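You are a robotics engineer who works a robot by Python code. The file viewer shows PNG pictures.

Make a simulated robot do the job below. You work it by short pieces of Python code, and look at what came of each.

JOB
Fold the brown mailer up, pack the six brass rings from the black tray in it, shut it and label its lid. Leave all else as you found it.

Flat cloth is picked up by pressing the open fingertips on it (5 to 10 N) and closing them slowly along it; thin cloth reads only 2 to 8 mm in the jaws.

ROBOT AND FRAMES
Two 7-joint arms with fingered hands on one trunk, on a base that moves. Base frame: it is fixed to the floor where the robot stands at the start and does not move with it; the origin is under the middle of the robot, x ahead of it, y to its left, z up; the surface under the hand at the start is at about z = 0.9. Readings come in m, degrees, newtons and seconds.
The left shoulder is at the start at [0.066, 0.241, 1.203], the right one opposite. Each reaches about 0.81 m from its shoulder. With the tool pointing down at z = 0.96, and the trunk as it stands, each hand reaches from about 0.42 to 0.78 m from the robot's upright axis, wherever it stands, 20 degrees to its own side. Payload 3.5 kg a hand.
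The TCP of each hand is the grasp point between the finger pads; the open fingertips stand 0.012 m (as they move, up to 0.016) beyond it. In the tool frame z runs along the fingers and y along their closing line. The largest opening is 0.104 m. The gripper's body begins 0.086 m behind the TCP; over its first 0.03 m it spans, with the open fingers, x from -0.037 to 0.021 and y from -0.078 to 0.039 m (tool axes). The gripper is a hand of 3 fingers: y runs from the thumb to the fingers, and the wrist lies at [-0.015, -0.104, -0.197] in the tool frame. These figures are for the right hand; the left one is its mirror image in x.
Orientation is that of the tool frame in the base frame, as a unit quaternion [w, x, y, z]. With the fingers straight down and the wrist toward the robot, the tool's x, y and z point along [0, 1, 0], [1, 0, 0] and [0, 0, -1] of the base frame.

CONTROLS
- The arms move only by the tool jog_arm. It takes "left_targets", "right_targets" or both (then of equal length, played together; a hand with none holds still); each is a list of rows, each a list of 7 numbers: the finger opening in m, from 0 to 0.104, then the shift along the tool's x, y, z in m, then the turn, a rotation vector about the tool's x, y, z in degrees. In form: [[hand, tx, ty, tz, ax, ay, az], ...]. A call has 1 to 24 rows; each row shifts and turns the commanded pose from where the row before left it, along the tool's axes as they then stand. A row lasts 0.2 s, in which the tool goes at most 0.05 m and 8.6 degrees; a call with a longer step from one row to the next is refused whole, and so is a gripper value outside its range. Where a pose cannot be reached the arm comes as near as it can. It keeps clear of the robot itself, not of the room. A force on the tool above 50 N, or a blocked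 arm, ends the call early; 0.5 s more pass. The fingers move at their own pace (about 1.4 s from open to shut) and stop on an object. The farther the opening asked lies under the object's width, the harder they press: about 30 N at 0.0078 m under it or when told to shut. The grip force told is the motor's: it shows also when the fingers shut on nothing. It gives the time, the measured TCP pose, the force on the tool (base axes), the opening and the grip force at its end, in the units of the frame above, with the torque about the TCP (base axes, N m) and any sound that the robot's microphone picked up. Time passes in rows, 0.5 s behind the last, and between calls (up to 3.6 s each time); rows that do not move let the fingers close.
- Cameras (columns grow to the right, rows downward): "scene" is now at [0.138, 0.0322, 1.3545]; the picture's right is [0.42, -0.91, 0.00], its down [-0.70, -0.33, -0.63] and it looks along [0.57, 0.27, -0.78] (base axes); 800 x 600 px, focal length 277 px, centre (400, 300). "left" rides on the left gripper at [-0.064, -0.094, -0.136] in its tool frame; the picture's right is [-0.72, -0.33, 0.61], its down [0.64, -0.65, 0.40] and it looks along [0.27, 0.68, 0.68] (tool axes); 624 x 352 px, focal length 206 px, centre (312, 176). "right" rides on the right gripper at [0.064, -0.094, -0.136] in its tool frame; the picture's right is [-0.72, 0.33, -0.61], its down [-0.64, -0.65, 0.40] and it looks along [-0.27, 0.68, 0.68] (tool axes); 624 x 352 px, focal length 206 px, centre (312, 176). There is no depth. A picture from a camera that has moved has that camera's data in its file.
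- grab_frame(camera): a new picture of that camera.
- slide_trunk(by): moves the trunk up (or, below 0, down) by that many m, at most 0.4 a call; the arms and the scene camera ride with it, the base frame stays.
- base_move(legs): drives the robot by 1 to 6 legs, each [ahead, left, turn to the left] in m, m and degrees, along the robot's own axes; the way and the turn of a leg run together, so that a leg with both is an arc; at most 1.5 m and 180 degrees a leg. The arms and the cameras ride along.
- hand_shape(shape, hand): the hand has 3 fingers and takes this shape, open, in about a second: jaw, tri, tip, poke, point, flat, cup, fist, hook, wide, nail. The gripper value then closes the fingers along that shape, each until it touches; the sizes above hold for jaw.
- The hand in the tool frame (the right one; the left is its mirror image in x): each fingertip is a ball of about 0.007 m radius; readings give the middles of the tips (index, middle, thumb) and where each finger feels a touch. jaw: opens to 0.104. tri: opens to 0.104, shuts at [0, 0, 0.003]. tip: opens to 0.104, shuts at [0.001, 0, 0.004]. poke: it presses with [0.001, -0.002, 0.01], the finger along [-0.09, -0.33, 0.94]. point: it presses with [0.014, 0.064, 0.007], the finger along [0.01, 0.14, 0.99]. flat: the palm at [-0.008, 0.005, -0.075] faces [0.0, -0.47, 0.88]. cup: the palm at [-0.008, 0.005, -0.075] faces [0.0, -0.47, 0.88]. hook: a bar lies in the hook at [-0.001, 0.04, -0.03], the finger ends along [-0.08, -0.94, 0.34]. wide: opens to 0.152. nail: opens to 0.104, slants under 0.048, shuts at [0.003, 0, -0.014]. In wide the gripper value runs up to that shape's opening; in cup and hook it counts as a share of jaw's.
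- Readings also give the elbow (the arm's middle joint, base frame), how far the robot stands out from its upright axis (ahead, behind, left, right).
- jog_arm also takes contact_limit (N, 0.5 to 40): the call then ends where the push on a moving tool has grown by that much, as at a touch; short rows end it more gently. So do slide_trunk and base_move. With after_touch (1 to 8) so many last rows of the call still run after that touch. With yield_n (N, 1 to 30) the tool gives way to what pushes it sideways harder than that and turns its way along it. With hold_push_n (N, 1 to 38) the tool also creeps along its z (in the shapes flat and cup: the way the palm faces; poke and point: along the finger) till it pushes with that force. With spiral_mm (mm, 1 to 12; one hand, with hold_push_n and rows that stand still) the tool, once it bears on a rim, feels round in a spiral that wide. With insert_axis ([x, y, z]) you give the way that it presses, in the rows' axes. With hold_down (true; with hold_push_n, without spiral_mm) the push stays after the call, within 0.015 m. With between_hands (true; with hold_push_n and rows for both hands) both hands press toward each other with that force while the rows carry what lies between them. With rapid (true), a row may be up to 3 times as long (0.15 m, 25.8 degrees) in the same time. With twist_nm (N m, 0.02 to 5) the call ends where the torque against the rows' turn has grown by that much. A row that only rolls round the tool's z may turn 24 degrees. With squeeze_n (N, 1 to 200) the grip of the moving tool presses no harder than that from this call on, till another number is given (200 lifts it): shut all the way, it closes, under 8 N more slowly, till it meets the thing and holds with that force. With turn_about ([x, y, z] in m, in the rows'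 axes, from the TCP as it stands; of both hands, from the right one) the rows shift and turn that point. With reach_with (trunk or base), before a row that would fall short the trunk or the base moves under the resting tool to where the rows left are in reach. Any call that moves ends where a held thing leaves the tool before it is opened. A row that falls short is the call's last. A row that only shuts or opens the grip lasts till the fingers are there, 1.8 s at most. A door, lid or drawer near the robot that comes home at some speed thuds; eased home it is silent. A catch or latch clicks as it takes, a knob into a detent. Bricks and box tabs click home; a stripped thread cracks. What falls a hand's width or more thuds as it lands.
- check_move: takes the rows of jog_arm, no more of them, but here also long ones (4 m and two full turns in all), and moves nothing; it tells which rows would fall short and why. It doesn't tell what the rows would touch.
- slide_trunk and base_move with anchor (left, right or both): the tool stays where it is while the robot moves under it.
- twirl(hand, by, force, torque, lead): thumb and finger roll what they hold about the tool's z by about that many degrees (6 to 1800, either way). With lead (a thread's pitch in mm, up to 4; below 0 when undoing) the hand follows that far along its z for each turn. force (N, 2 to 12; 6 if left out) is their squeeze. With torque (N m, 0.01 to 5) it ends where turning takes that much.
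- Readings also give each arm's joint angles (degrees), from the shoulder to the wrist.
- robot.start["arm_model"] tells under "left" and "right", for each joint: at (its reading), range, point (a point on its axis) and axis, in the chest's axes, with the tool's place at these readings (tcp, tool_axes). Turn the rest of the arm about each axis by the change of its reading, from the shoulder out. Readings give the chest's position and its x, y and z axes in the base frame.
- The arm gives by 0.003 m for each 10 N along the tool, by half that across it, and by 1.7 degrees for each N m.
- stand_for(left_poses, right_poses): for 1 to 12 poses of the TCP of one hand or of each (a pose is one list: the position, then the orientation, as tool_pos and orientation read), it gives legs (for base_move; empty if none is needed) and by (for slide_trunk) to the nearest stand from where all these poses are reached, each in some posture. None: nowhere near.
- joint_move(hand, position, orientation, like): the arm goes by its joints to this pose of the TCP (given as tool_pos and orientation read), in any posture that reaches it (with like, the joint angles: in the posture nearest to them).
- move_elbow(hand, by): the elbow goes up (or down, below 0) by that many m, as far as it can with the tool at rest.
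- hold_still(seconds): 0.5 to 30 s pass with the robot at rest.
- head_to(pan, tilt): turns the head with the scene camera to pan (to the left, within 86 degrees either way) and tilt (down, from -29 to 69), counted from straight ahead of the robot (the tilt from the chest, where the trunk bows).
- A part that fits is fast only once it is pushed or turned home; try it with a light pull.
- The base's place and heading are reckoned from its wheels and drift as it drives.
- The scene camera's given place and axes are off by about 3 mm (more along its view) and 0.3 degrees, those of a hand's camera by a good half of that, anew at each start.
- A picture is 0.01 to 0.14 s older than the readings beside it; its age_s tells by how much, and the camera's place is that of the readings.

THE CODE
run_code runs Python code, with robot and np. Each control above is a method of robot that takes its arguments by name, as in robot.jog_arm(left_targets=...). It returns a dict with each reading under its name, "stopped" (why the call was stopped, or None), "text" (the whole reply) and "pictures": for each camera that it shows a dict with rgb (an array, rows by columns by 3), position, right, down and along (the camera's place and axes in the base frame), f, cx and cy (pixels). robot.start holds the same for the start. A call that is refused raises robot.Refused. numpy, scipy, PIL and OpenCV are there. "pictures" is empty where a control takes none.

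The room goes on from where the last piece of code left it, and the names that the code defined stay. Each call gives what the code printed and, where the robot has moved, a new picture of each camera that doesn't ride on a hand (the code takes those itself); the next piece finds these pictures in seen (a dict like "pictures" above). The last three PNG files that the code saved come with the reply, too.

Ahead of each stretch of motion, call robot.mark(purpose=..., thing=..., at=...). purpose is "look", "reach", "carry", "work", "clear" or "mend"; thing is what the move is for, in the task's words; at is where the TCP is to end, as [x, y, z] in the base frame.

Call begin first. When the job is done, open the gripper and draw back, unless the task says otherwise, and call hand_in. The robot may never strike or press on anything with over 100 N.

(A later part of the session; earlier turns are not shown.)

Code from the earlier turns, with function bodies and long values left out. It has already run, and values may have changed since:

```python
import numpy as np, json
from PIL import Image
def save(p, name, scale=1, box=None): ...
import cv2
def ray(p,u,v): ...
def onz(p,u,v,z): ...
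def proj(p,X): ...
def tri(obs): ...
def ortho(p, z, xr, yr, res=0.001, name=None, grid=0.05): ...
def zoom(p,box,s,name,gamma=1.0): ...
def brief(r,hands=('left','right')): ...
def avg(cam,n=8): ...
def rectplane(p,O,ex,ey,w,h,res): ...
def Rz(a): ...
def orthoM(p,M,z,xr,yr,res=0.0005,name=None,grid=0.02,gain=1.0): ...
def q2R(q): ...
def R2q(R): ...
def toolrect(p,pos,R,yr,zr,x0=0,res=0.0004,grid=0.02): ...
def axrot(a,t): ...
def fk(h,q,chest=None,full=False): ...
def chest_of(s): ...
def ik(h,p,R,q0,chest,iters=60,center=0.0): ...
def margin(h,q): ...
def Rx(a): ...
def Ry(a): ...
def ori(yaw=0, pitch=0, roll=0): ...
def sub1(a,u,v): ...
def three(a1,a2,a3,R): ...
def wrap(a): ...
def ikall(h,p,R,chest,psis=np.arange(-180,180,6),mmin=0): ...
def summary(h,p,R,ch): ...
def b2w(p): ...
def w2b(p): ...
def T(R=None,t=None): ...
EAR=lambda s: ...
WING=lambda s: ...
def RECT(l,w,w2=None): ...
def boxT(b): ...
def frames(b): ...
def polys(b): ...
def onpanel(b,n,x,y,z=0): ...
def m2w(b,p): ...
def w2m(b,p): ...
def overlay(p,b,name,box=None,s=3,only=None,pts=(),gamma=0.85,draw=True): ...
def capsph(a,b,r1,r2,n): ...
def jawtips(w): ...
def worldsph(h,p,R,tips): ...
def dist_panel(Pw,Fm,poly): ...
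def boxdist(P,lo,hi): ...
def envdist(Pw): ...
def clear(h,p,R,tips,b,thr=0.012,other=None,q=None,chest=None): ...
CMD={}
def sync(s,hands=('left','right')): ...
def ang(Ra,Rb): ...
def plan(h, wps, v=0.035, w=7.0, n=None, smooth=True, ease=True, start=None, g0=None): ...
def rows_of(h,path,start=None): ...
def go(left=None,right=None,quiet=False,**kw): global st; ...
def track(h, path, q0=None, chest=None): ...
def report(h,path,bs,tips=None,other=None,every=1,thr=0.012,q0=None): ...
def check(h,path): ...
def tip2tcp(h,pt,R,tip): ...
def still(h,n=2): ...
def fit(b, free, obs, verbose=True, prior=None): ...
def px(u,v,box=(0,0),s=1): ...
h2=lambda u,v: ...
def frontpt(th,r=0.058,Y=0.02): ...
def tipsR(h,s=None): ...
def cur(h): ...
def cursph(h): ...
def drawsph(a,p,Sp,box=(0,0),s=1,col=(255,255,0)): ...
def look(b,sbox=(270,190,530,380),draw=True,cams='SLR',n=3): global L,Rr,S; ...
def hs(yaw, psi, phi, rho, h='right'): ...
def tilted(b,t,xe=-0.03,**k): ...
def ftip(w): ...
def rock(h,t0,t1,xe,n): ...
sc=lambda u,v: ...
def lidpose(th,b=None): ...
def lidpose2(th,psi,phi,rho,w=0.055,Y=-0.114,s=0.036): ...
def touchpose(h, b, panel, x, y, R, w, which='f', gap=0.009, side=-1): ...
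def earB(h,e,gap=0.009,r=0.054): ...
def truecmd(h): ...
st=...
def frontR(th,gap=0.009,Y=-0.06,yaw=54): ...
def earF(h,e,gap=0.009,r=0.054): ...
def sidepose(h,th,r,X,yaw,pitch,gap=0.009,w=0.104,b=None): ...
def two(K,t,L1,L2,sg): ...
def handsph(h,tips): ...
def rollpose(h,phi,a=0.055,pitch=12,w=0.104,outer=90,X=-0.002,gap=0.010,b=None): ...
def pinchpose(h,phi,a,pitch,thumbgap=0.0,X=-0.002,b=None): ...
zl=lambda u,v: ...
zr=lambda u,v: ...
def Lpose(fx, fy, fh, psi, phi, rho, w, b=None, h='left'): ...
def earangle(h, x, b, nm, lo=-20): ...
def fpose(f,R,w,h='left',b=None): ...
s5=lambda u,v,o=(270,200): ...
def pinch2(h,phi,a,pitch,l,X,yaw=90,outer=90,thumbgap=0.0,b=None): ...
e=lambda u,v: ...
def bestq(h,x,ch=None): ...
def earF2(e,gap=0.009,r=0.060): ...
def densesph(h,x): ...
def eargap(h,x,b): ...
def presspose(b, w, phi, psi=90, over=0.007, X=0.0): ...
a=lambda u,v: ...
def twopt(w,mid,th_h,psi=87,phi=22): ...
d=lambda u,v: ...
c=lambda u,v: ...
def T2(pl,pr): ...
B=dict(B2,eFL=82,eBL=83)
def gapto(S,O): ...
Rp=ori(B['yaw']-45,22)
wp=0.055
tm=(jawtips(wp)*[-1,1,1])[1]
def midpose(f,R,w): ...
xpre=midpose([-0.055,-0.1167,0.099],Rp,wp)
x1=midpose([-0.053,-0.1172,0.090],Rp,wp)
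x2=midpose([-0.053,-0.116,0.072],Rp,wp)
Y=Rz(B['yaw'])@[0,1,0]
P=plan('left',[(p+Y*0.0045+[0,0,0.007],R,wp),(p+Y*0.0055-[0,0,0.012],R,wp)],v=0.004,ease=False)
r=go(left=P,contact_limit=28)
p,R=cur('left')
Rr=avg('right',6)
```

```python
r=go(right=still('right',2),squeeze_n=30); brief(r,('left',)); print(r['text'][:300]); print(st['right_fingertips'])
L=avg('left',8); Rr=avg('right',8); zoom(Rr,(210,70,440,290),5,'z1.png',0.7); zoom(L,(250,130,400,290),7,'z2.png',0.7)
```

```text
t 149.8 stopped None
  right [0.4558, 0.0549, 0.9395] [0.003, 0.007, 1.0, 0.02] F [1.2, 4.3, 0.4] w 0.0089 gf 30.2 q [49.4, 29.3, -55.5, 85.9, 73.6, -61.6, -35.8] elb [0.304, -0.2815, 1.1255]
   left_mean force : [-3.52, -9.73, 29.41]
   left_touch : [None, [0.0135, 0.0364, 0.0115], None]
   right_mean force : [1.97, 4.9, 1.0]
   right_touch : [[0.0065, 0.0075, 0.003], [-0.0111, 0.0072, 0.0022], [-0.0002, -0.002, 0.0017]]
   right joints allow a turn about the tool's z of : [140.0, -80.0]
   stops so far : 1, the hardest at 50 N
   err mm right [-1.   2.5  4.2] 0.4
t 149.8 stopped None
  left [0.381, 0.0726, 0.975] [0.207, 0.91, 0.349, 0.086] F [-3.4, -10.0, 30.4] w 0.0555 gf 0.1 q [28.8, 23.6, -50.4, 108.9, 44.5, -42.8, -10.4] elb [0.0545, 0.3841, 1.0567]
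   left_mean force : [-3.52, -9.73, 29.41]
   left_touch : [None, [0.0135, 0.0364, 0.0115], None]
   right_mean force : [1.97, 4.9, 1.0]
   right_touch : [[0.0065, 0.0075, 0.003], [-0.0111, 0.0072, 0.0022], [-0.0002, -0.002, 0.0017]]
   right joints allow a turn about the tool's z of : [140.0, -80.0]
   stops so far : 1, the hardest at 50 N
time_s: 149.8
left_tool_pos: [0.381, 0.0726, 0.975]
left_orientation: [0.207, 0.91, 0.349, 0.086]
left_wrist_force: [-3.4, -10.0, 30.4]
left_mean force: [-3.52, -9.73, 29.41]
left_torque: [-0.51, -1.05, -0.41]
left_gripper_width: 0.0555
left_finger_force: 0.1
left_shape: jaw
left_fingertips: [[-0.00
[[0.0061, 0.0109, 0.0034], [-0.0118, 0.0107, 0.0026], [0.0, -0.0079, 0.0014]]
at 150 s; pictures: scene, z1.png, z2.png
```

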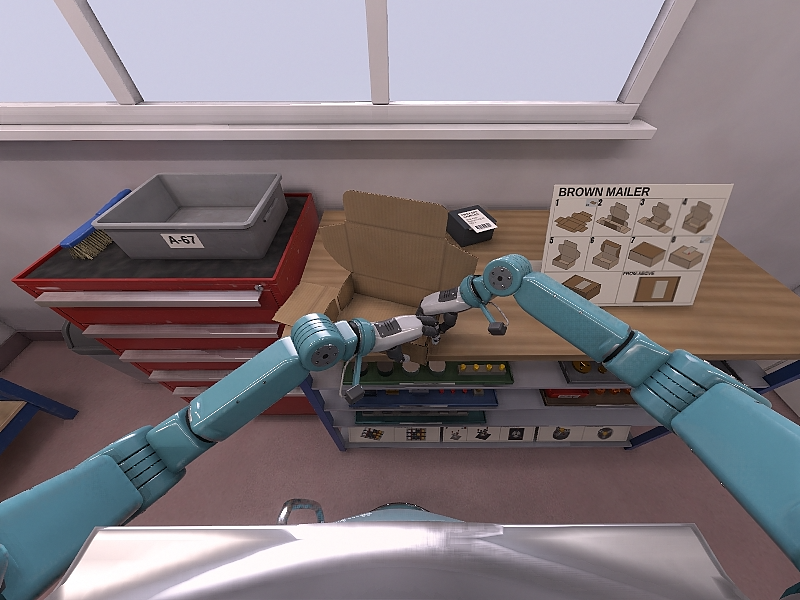

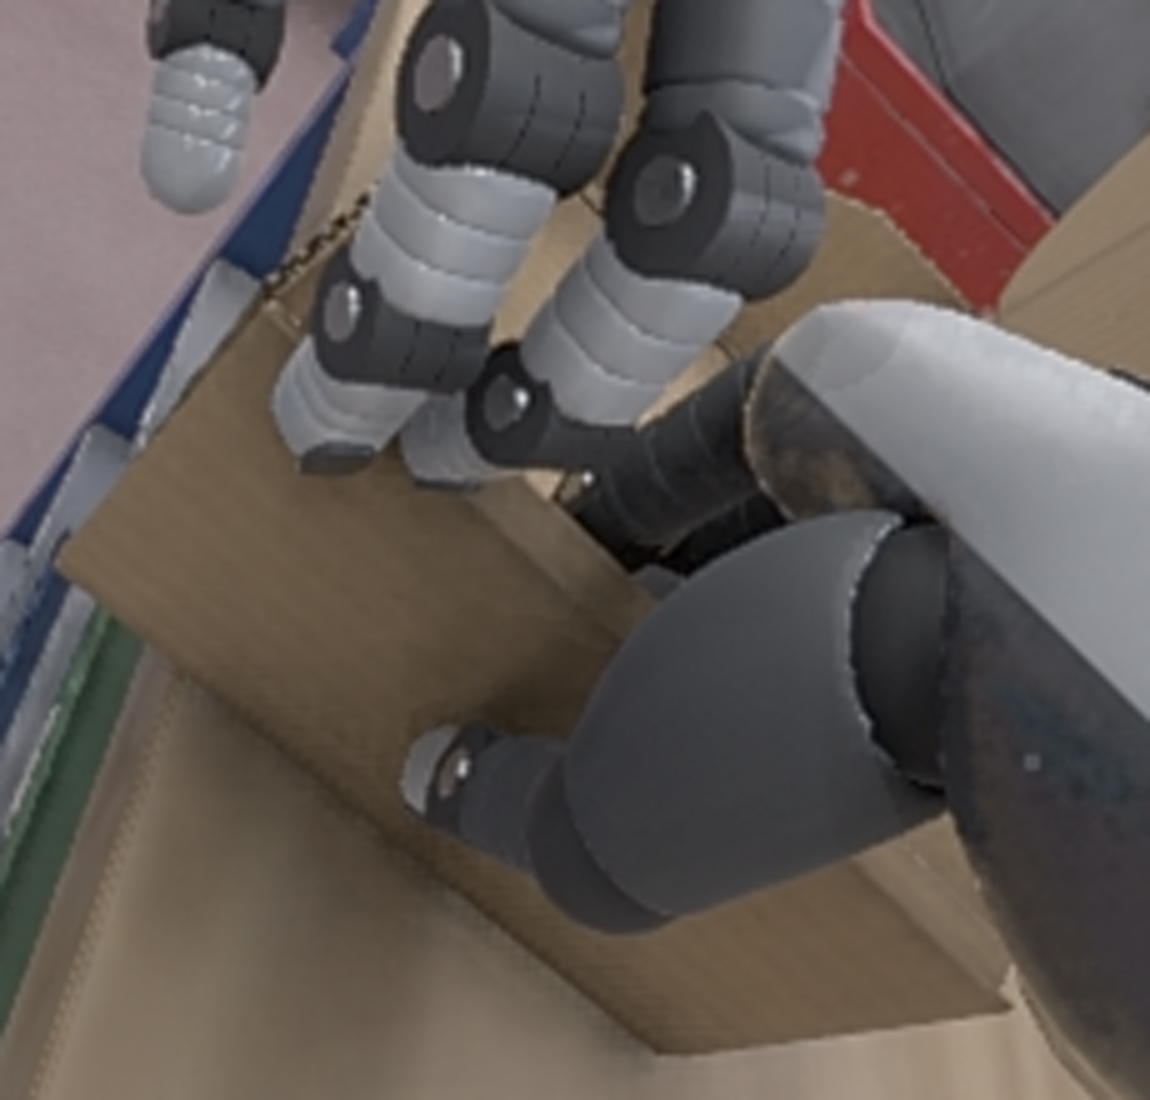

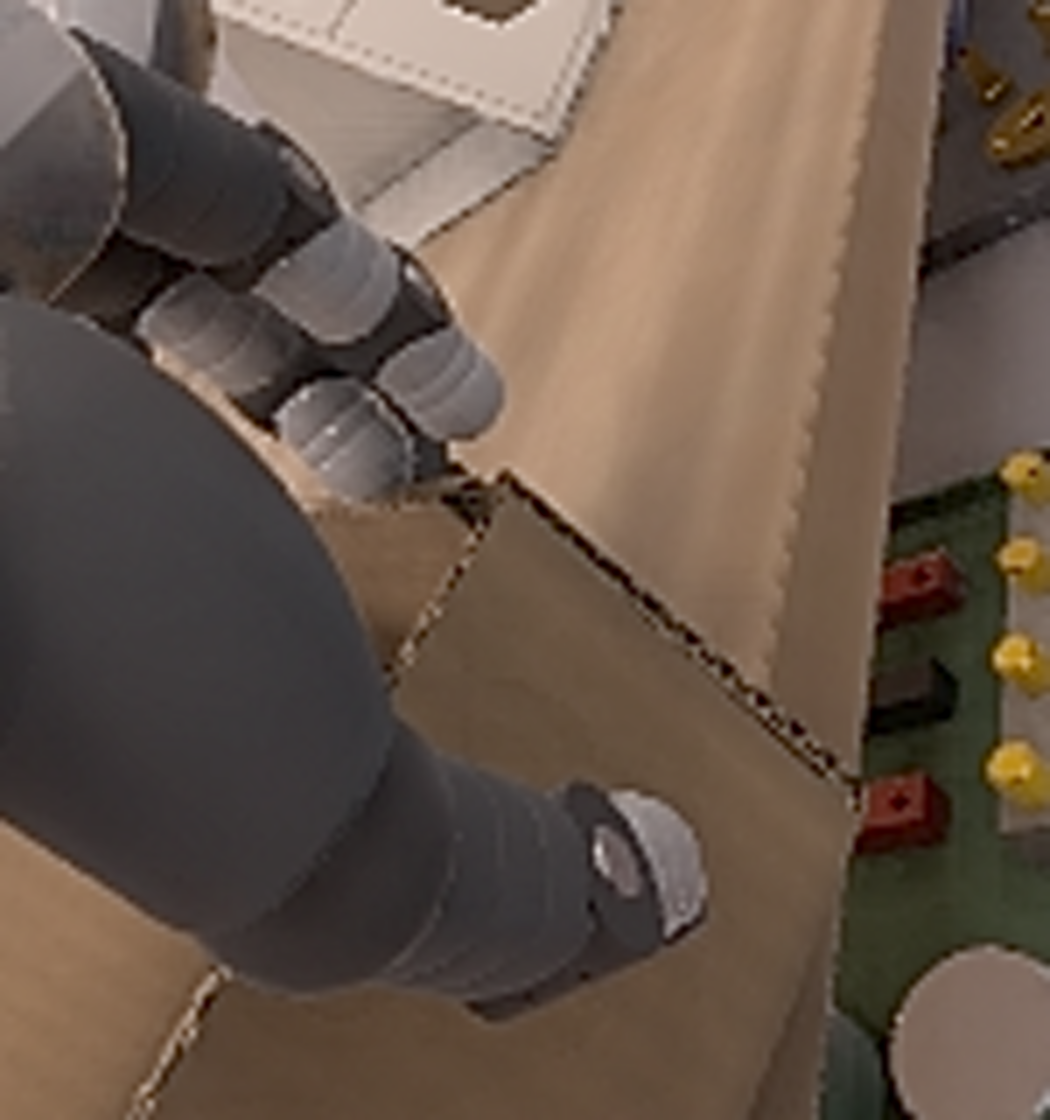

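```python
robot.mark(purpose='clear',thing='ledge of the right side',at=list(map(float,xpre[0]+[0,0,0.003])))
P=plan('left',[(xpre[0]+[0,0,0.003],Rp,wp)],n=4,ease=False)
r=go(left=P); brief(r,('right',))
L=avg('left',8); zoom(L,(250,130,400,290),7,'z2.png',0.7)
p,R=cur('right'); CMDr=CMD['right']
r=go(right=[(p,R,0.017),(p,R,0.019)]); print(st['right_fingertips'])
Rr=avg('right',8); zoom(Rr,(210,70,440,290),5,'z1.png',0.7); L=avg('left',8); zoom(L,(250,130,400,290),7,'z3.png',0.7)
```

```text
t 152.0 stopped None
  left [0.3775, 0.0752, 0.9944] [0.178, 0.913, 0.36, 0.069] F [-0.6, -0.2, -0.2] w 0.0549 gf 0.1 q [31.2, 22.3, -49.3, 112.5, 41.9, -52.1, -4.3] elb [0.0658, 0.3832, 1.0591]
   right_touch : [[0.0033, 0.0059, 0.0029], [-0.0112, 0.0049, 0.0008], [-0.0001, -0.0031, 0.0014]]
   left joints allow a turn about the tool's z of : [200.0, -60.0]
   stops so far : 1, the hardest at 50 N
   err mm left [-1.6  1.4  1.6] 0.2
t 152.0 stopped None
  right [0.4558, 0.0539, 0.9386] [0.001, 0.008, 1.0, 0.017] F [-1.3, -0.6, 2.9] w 0.0096 gf 30.0 q [49.4, 29.5, -55.5, 86.3, 73.5, -61.8, -35.5] elb [0.3065, -0.2857, 1.1267]
   right_touch : [[0.0033, 0.0059, 0.0029], [-0.0112, 0.0049, 0.0008], [-0.0001, -0.0031, 0.0014]]
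   left joints allow a turn about the tool's z of : [200.0, -60.0]
   stops so far : 1, the hardest at 50 N
t 153.5 stopped None
  right [0.4558, 0.0533, 0.9398] [0.0, 0.007, 1.0, 0.016] F [0.6, -1.5, 0.0] w 0.0211 gf 11.1 q [49.5, 29.4, -55.6, 86.5, 73.3, -62.0, -35.1] elb [0.3013, -0.2836, 1.1273]
   right_touch : [[0.0054, 0.0099, 0.0046], None, [0.0004, -0.007, 0.0013]]
   right joints allow a turn about the tool's z of : [90.0, -80.0]
   stops so far : 1, the hardest at 50 N
   err mm right [ 0.  -0.6  1.2] 0.2
[[0.0051, 0.0143, 0.0027], [-0.0101, 0.0165, 0.0027], [-0.0006, -0.0124, 0.0023]]
at 154 s; pictures: scene, z2.png, z1.png, z3.png
```

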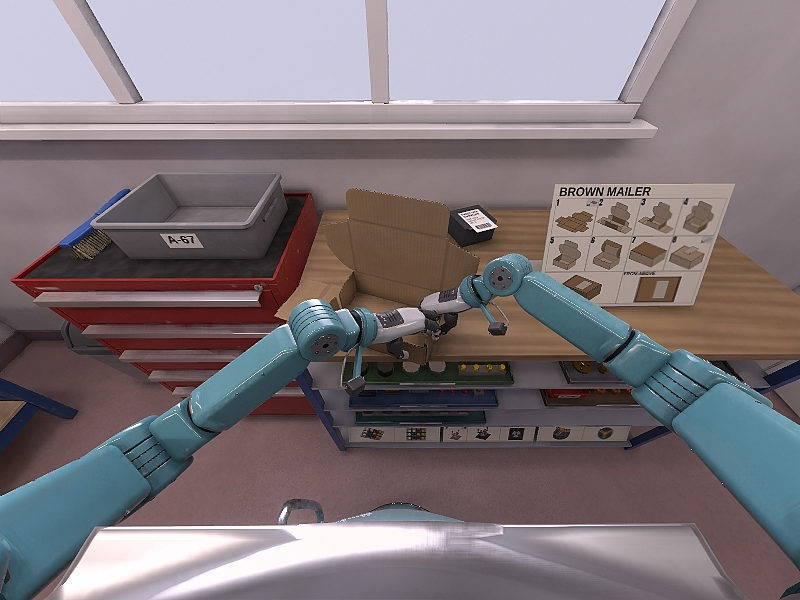

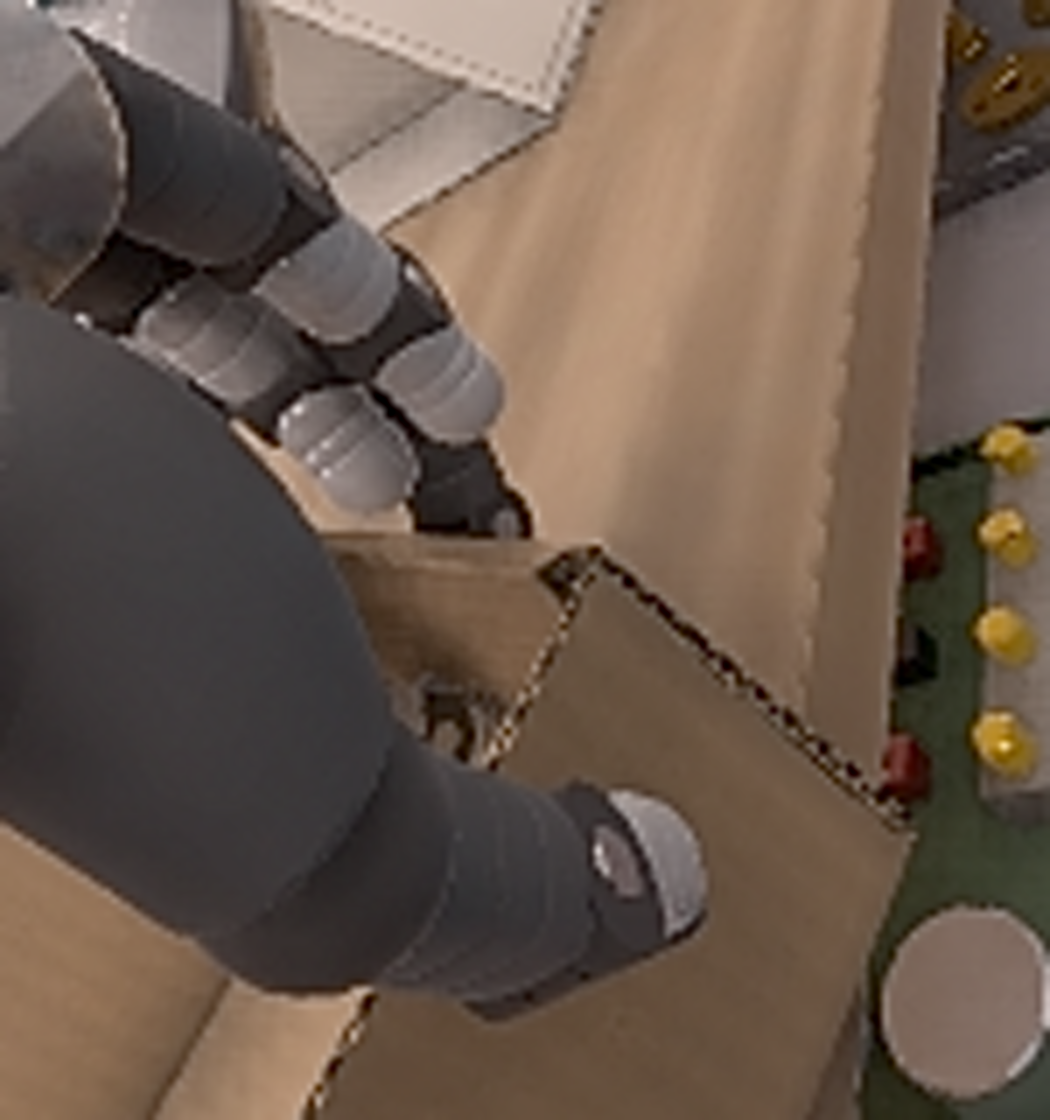

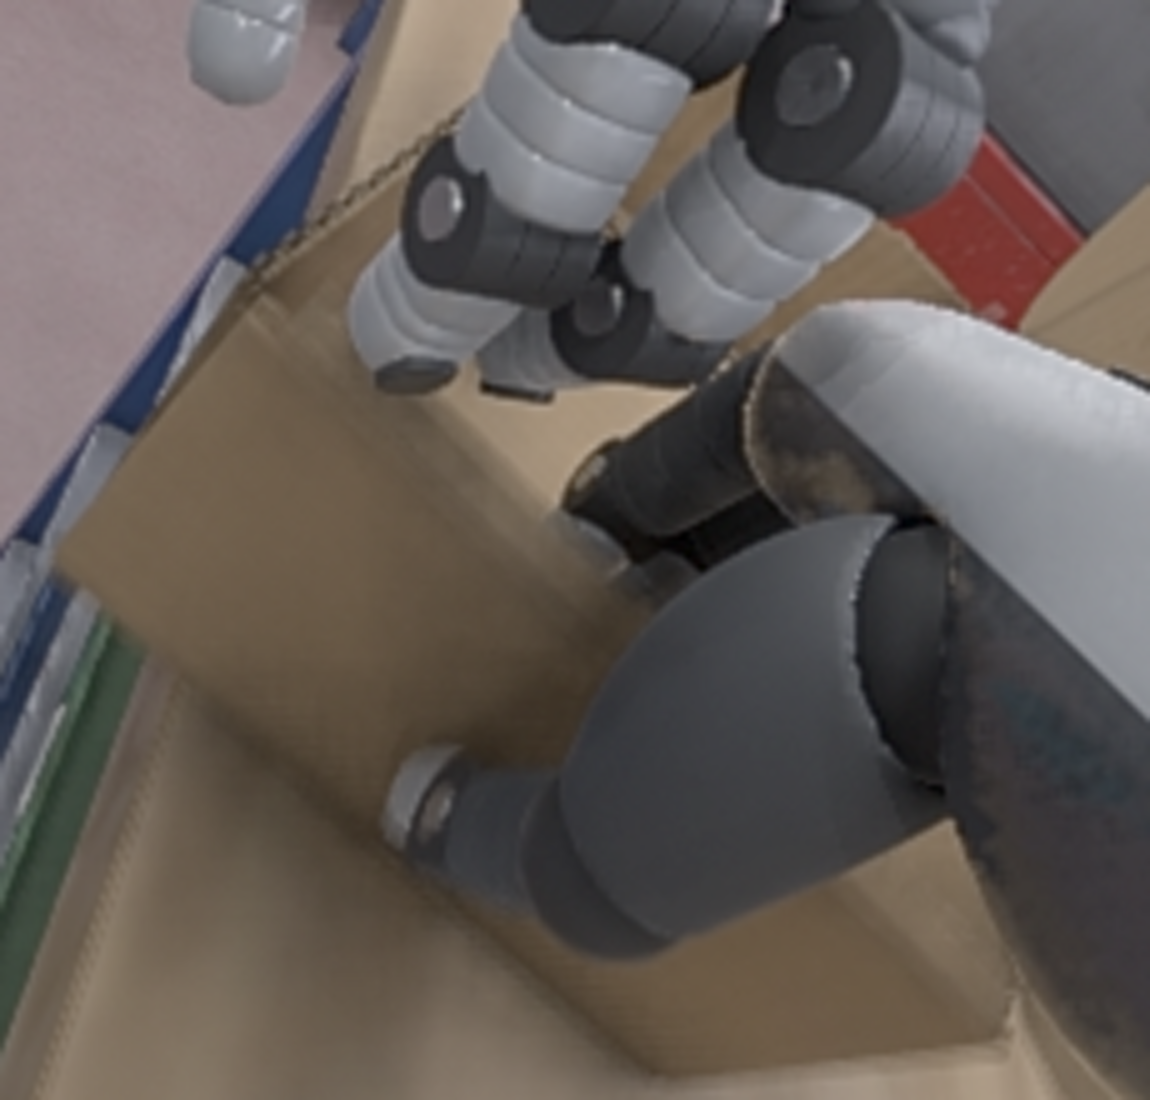

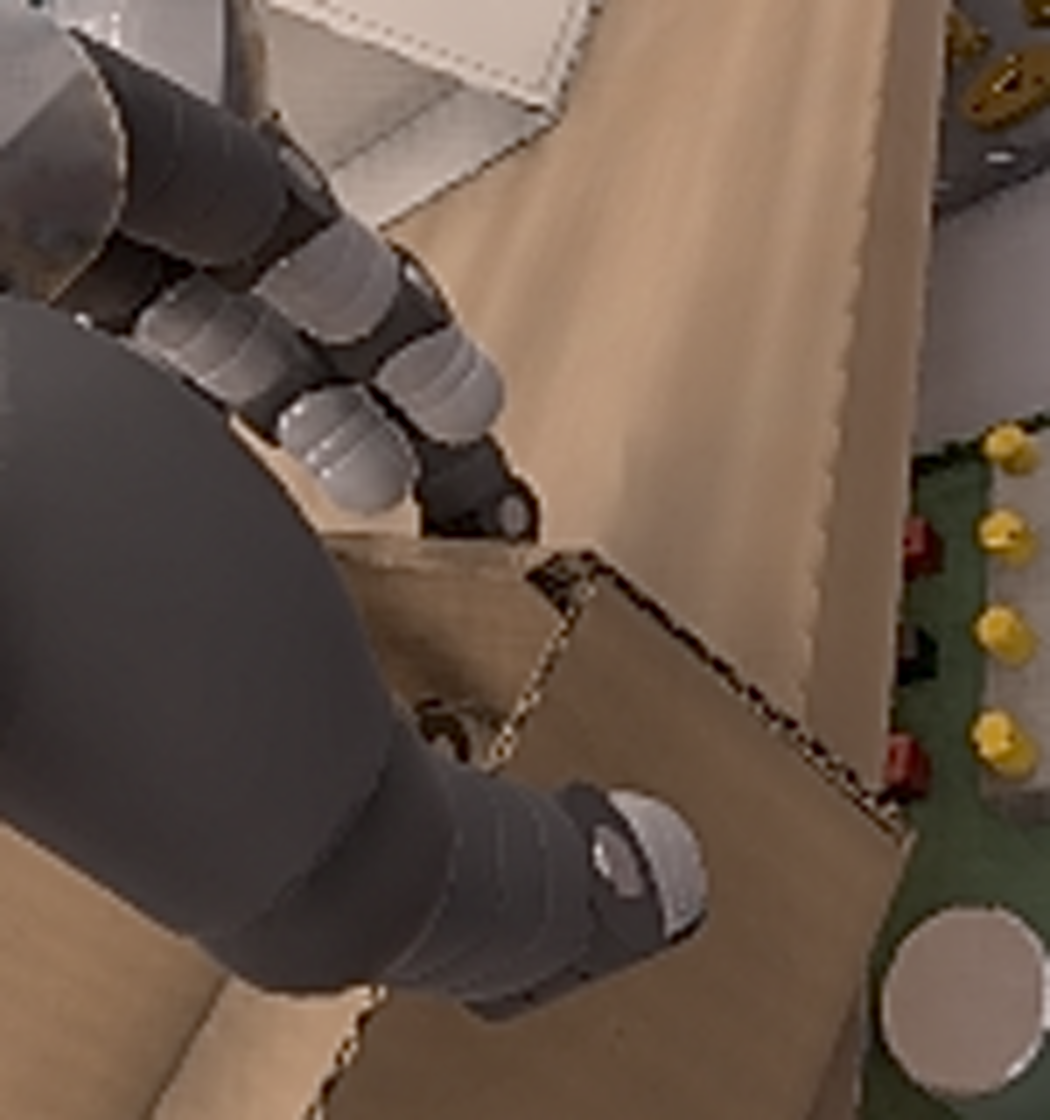

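```python
im=np.array(Image.open('z2.png')); import shutil; shutil.copy('z2.png','ledge_pressed.png')
L1=avg('left',1)
crop=im[480:700,440:700]; big=cv2.resize(crop,None,fx=5,fy=5,interpolation=cv2.INTER_CUBIC)
f=lambda X:((proj(L,X)-[250,130])*7-[440,480])*5
ref=f(onpanel(dict(B,oR=90),'oR',0.078,-0.08,-0.0014)); print(ref)
for l in (50,65,78,90):
    b=dict(B,oR=90,lR=l,iR=180-l); print(l,np.round(f(onpanel(b,'iR',0,-0.076,-0.0014))-ref),np.round(f(onpanel(b,'lR',0.007,-0.076,-0.0014))-ref),np.round(f(onpanel(b,'lR',0.0,-0.076,-0.0014))-ref),np.round(f(onpanel(b,'front',0.076,0.1185,-0.0014))-ref))
Image.fromarray(big).save('z1.png')
fr=[robot.grab_frame(camera='right')['pictures']['right'] for _ in range(2)]
zoom(fr[0],(210,70,440,290),5,'z3.png',0.7)
```

```text
[857.52016884 128.99912926]
50 [-330.  160.] [-320.   65.] [-129.   -3.] [-33. 178.]
65 [-308.  223.] [-307.  134.] [-138.    2.] [-33. 178.]
78 [-279.  270.] [-286.  189.] [-145.    9.] [-33. 178.]
90 [-246.  305.] [-258.  232.] [-150.   17.] [-33. 178.]
at 154 s; pictures: ledge_pressed.png, z1.png, z3.png
```

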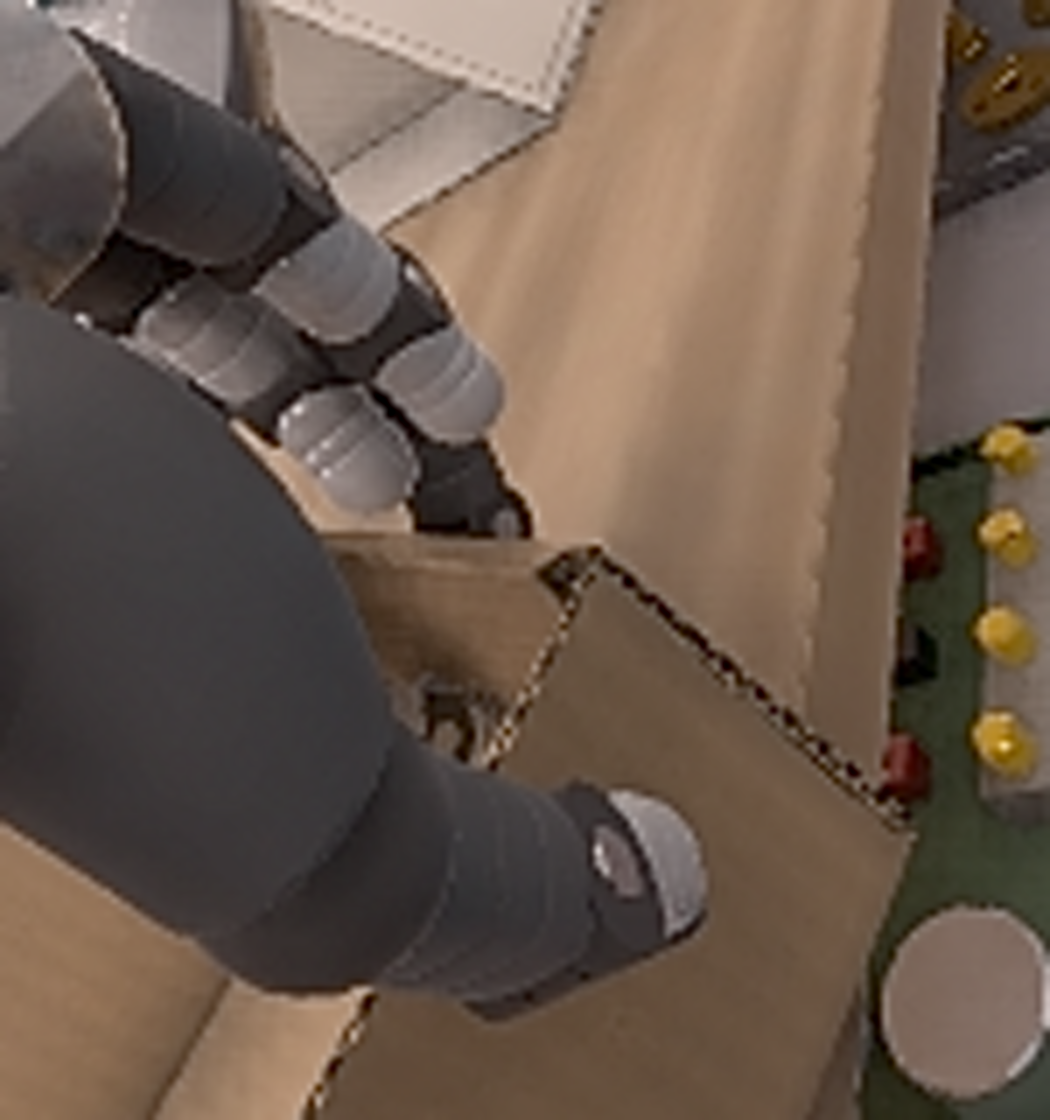

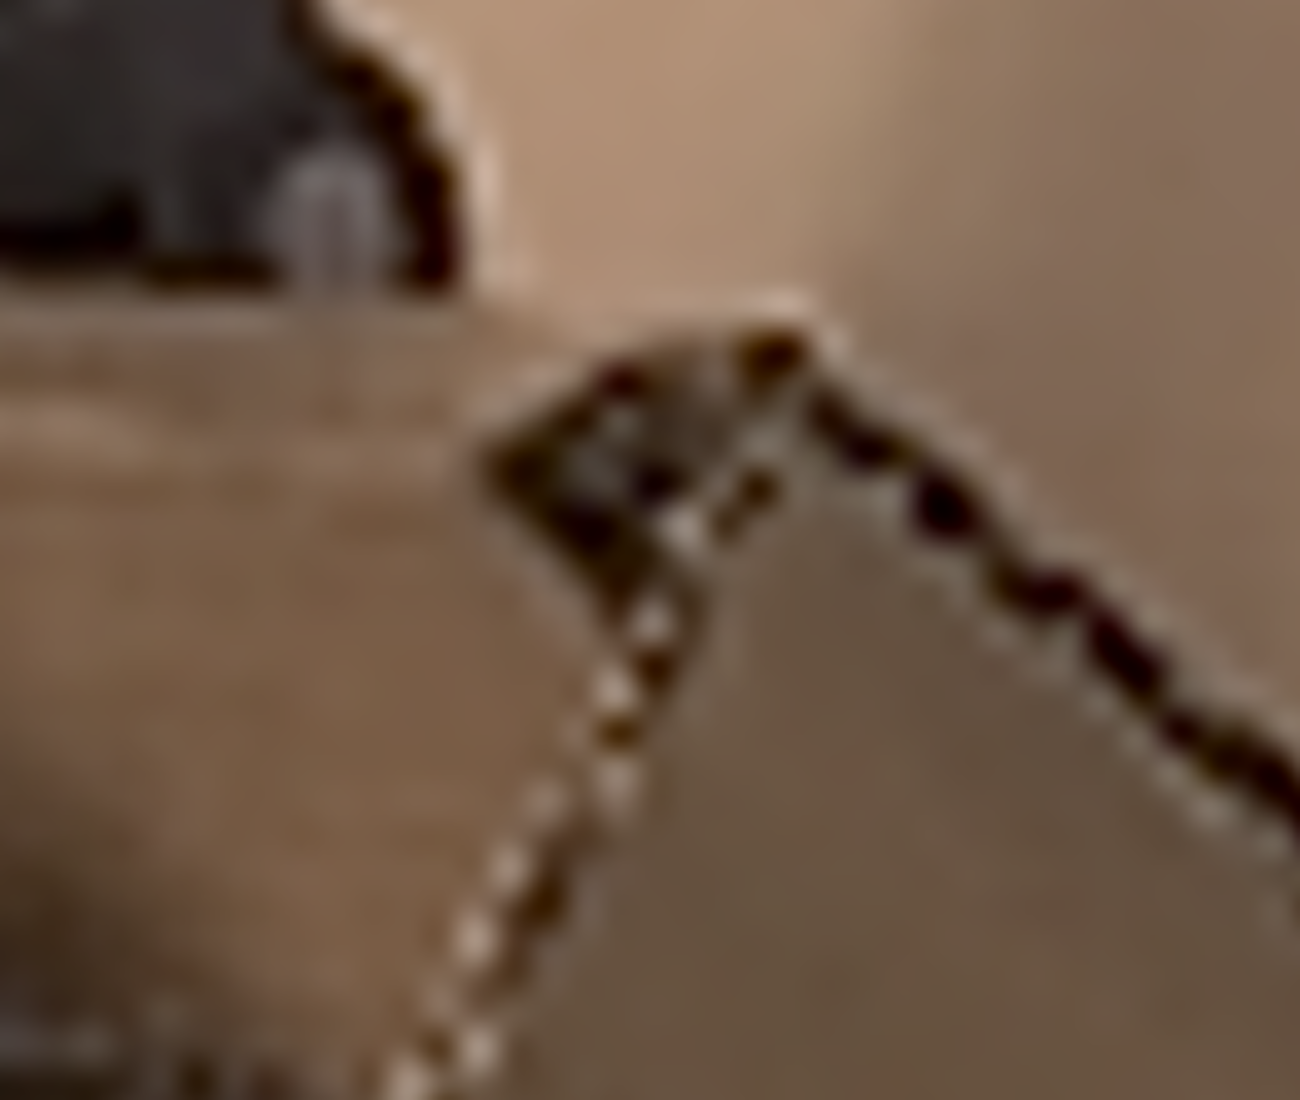

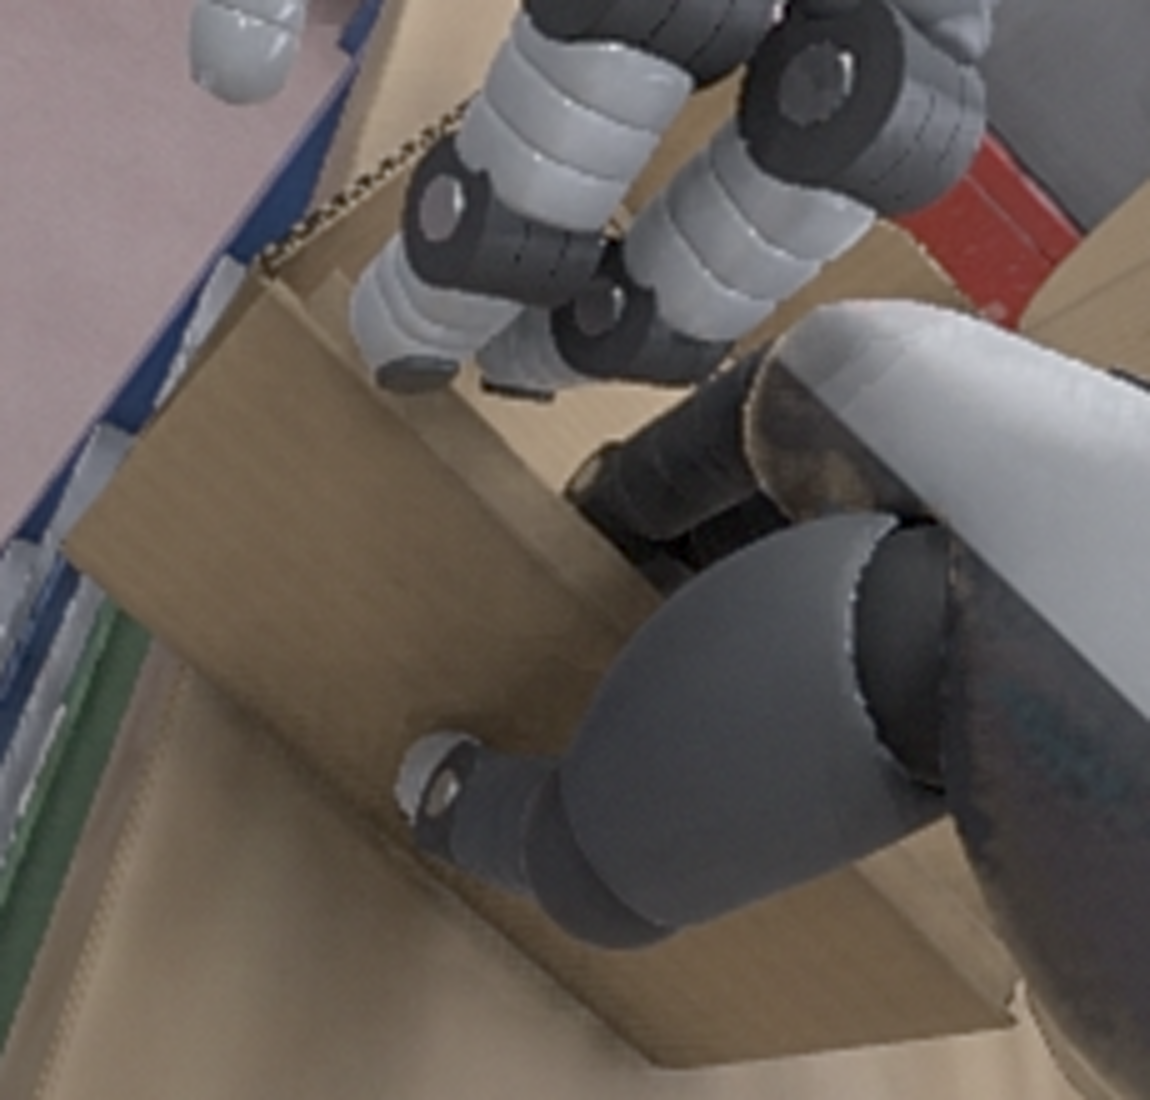

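```python
p,R=CMD['right']
robot.mark(purpose='work',thing='right inner panel of the mailer',at=list(map(float,p)))
r=go(right=[(p-[0,0,0.001],R,0.0)]*2,squeeze_n=8); print(st['right_fingertips'])
L=avg('left',8); Rr=avg('right',8); S=avg('scene',4)
zoom(L,(280,170,360,240),15,'z2.png',0.7); zoom(Rr,(240,100,360,210),10,'z1.png',0.7)
```

```text
t 154.3 stopped None
  right [0.4559, 0.0538, 0.9384] [0.001, 0.008, 1.0, 0.016] F [0.3, -0.6, -0.7] w 0.015 gf 8.0 q [49.4, 29.4, -55.6, 86.3, 73.3, -61.9, -35.2] elb [0.3013, -0.2836, 1.1273]
   right_touch : [[0.0067, 0.0064, 0.0031], None, [-0.0002, -0.0046, 0.0019]]
   right joints allow a turn about the tool's z of : [90.0, -80.0]
   stops so far : 1, the hardest at 50 N
   err mm right [ 0.1 -0.1  0.8] 0.1
[[0.0067, 0.0126, 0.0029], [-0.0107, 0.0122, 0.0014], [0.0007, -0.0091, 0.0008]]
at 154 s; pictures: scene, z2.png, z1.png
```

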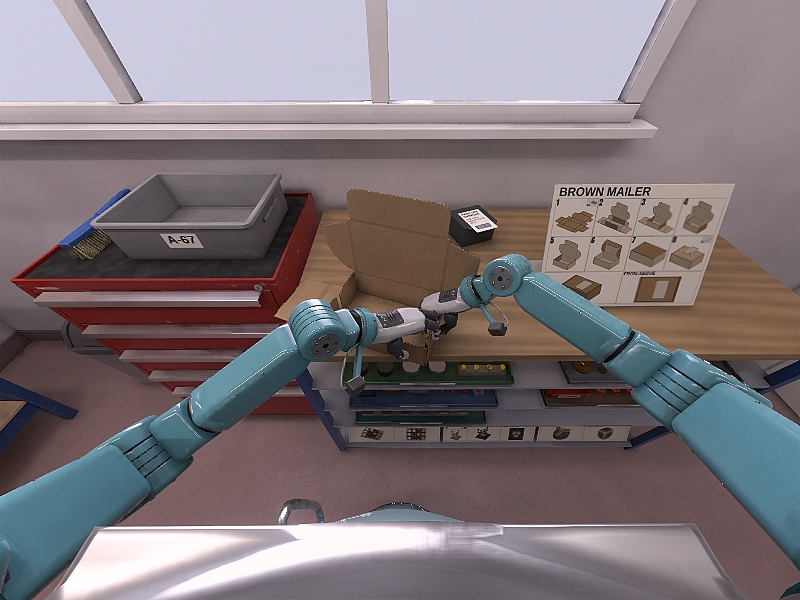

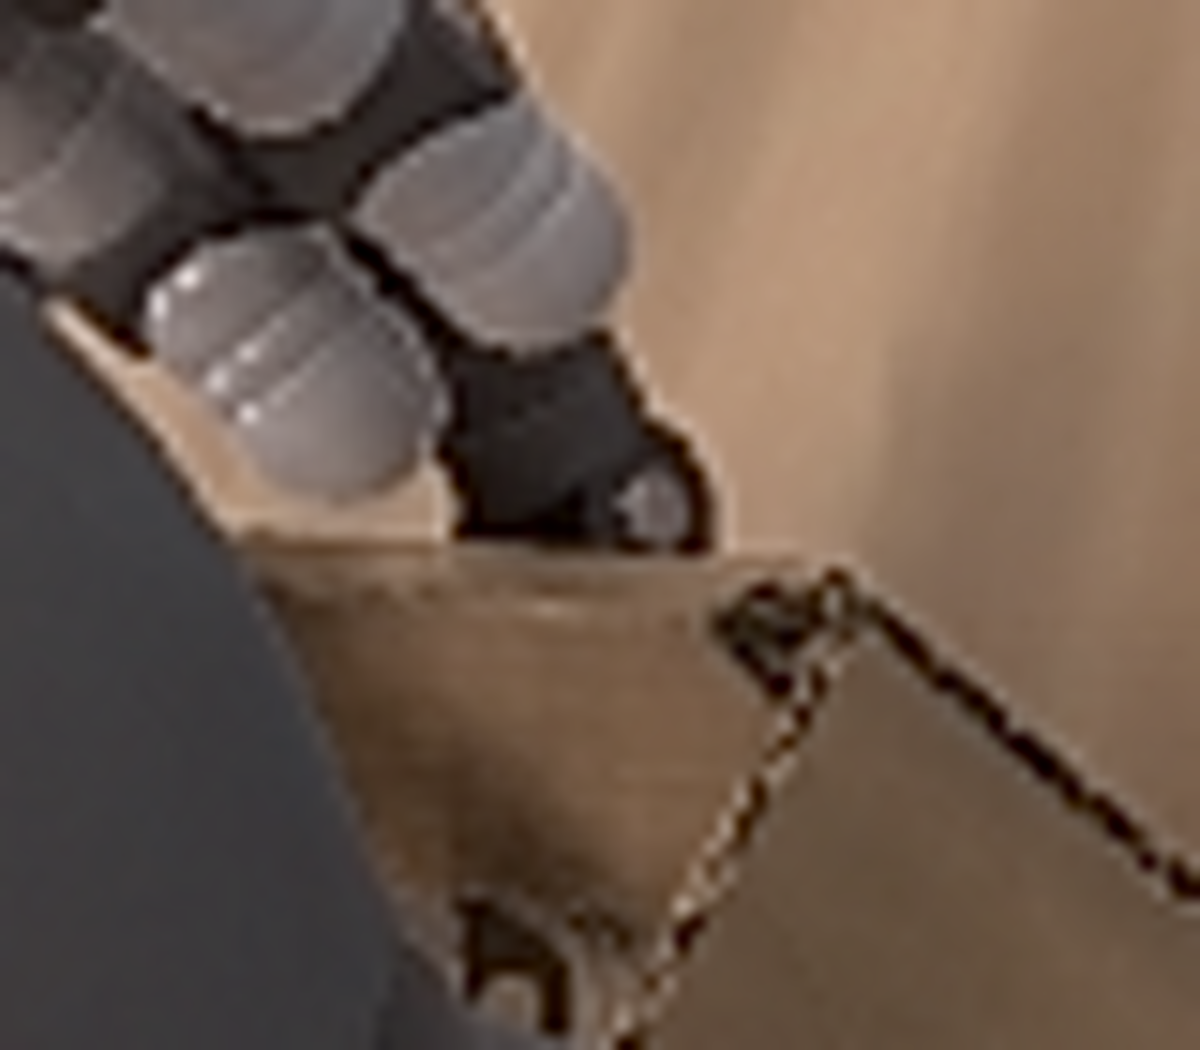

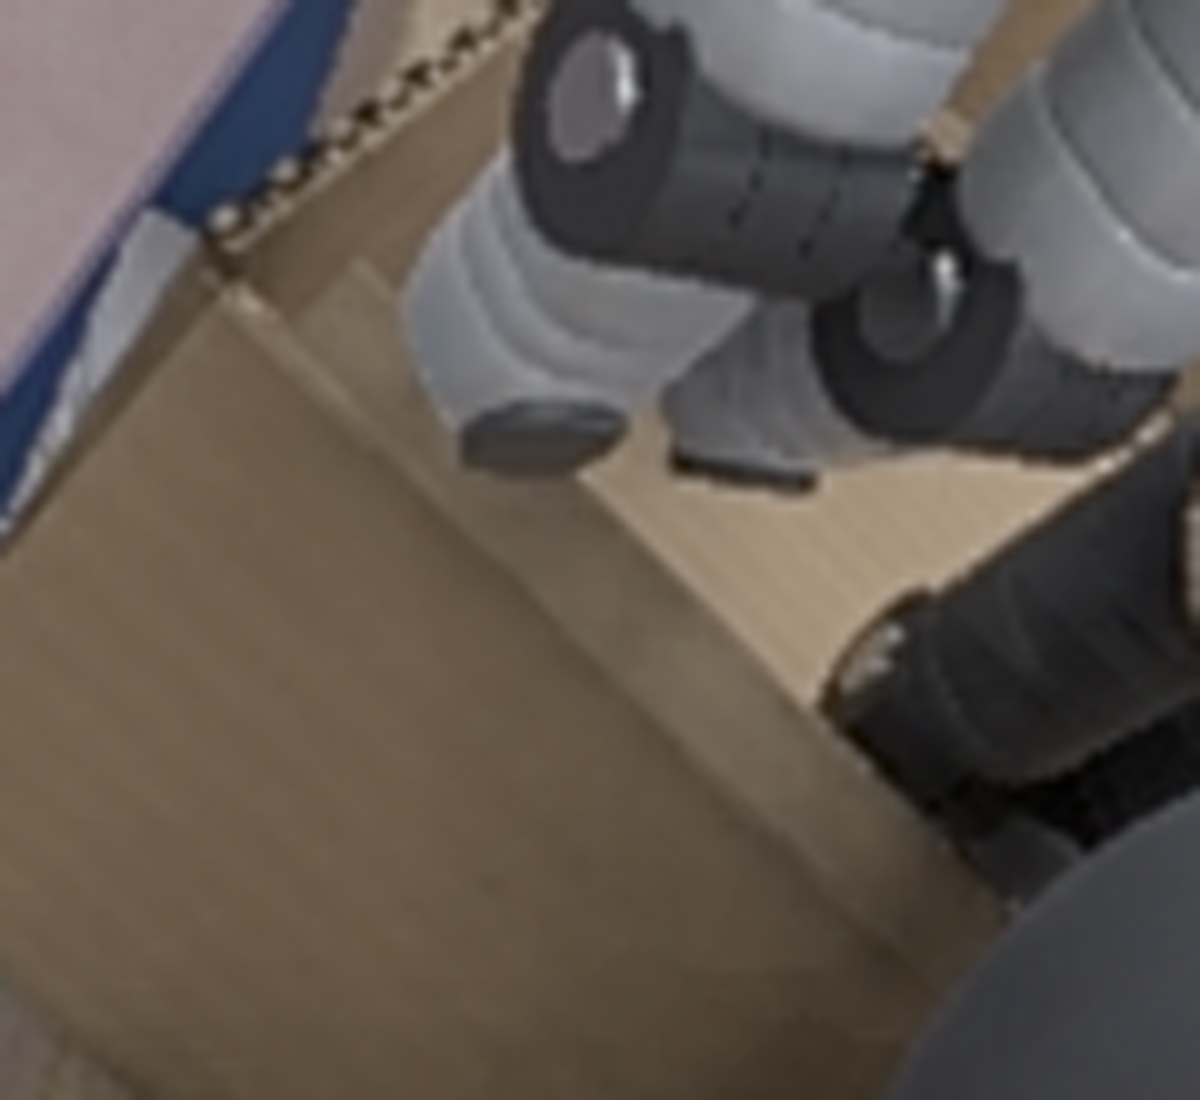

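```python
d=lambda u,v:px(u,v,(280,170),15); c=lambda u,v:px(u,v,(240,100),10)
for nm,a_,b_ in (('mid tip',(335,400),(765,390)),('index tip',(530,245),(525,335)),('apex',(716,616),(357,262)),('outer top',(838,572),(228,298)),('front top',(840,622),(222,235))):
    X,e=tri([(L,*d(*a_)),(Rr,*c(*b_))]); print(nm,np.round(w2m(B,X),4),e)
p,R=cur('left'); print(np.round([w2m(B,p+R@x) for x in st['left_fingertips']],4), np.round(w2m(B,CMD['left'][0]+CMD['left'][1]@tm),4))
overlay(S,dict(B,back=86,front=87),'o0.png',(270,170,530,380),5)
```

```text
mid tip [-0.0528 -0.1155  0.1013] [array([ 0.1, -0. ]), array([ 0.2, -0. ])]
index tip [-0.0658 -0.1274  0.1009] [array([ 0.2, -0. ]), array([ 0.4, -0.1])]
apex [-0.0759 -0.1111  0.0825] [array([-0.4,  0. ]), array([-0.6,  0.1])]
outer top [-0.08   -0.1171  0.0783] [array([-0.1,  0. ]), array([-0.2,  0. ])]
front top [-0.083  -0.1133  0.0786] [array([-0., -0.]), array([-0.1,  0. ])]
[[-0.0677 -0.1276  0.1038]
 [-0.055  -0.1157  0.1035]
 [-0.109  -0.0763  0.0783]] [-0.055  -0.1167  0.102 ]
at 154 s; pictures: o0.png
```

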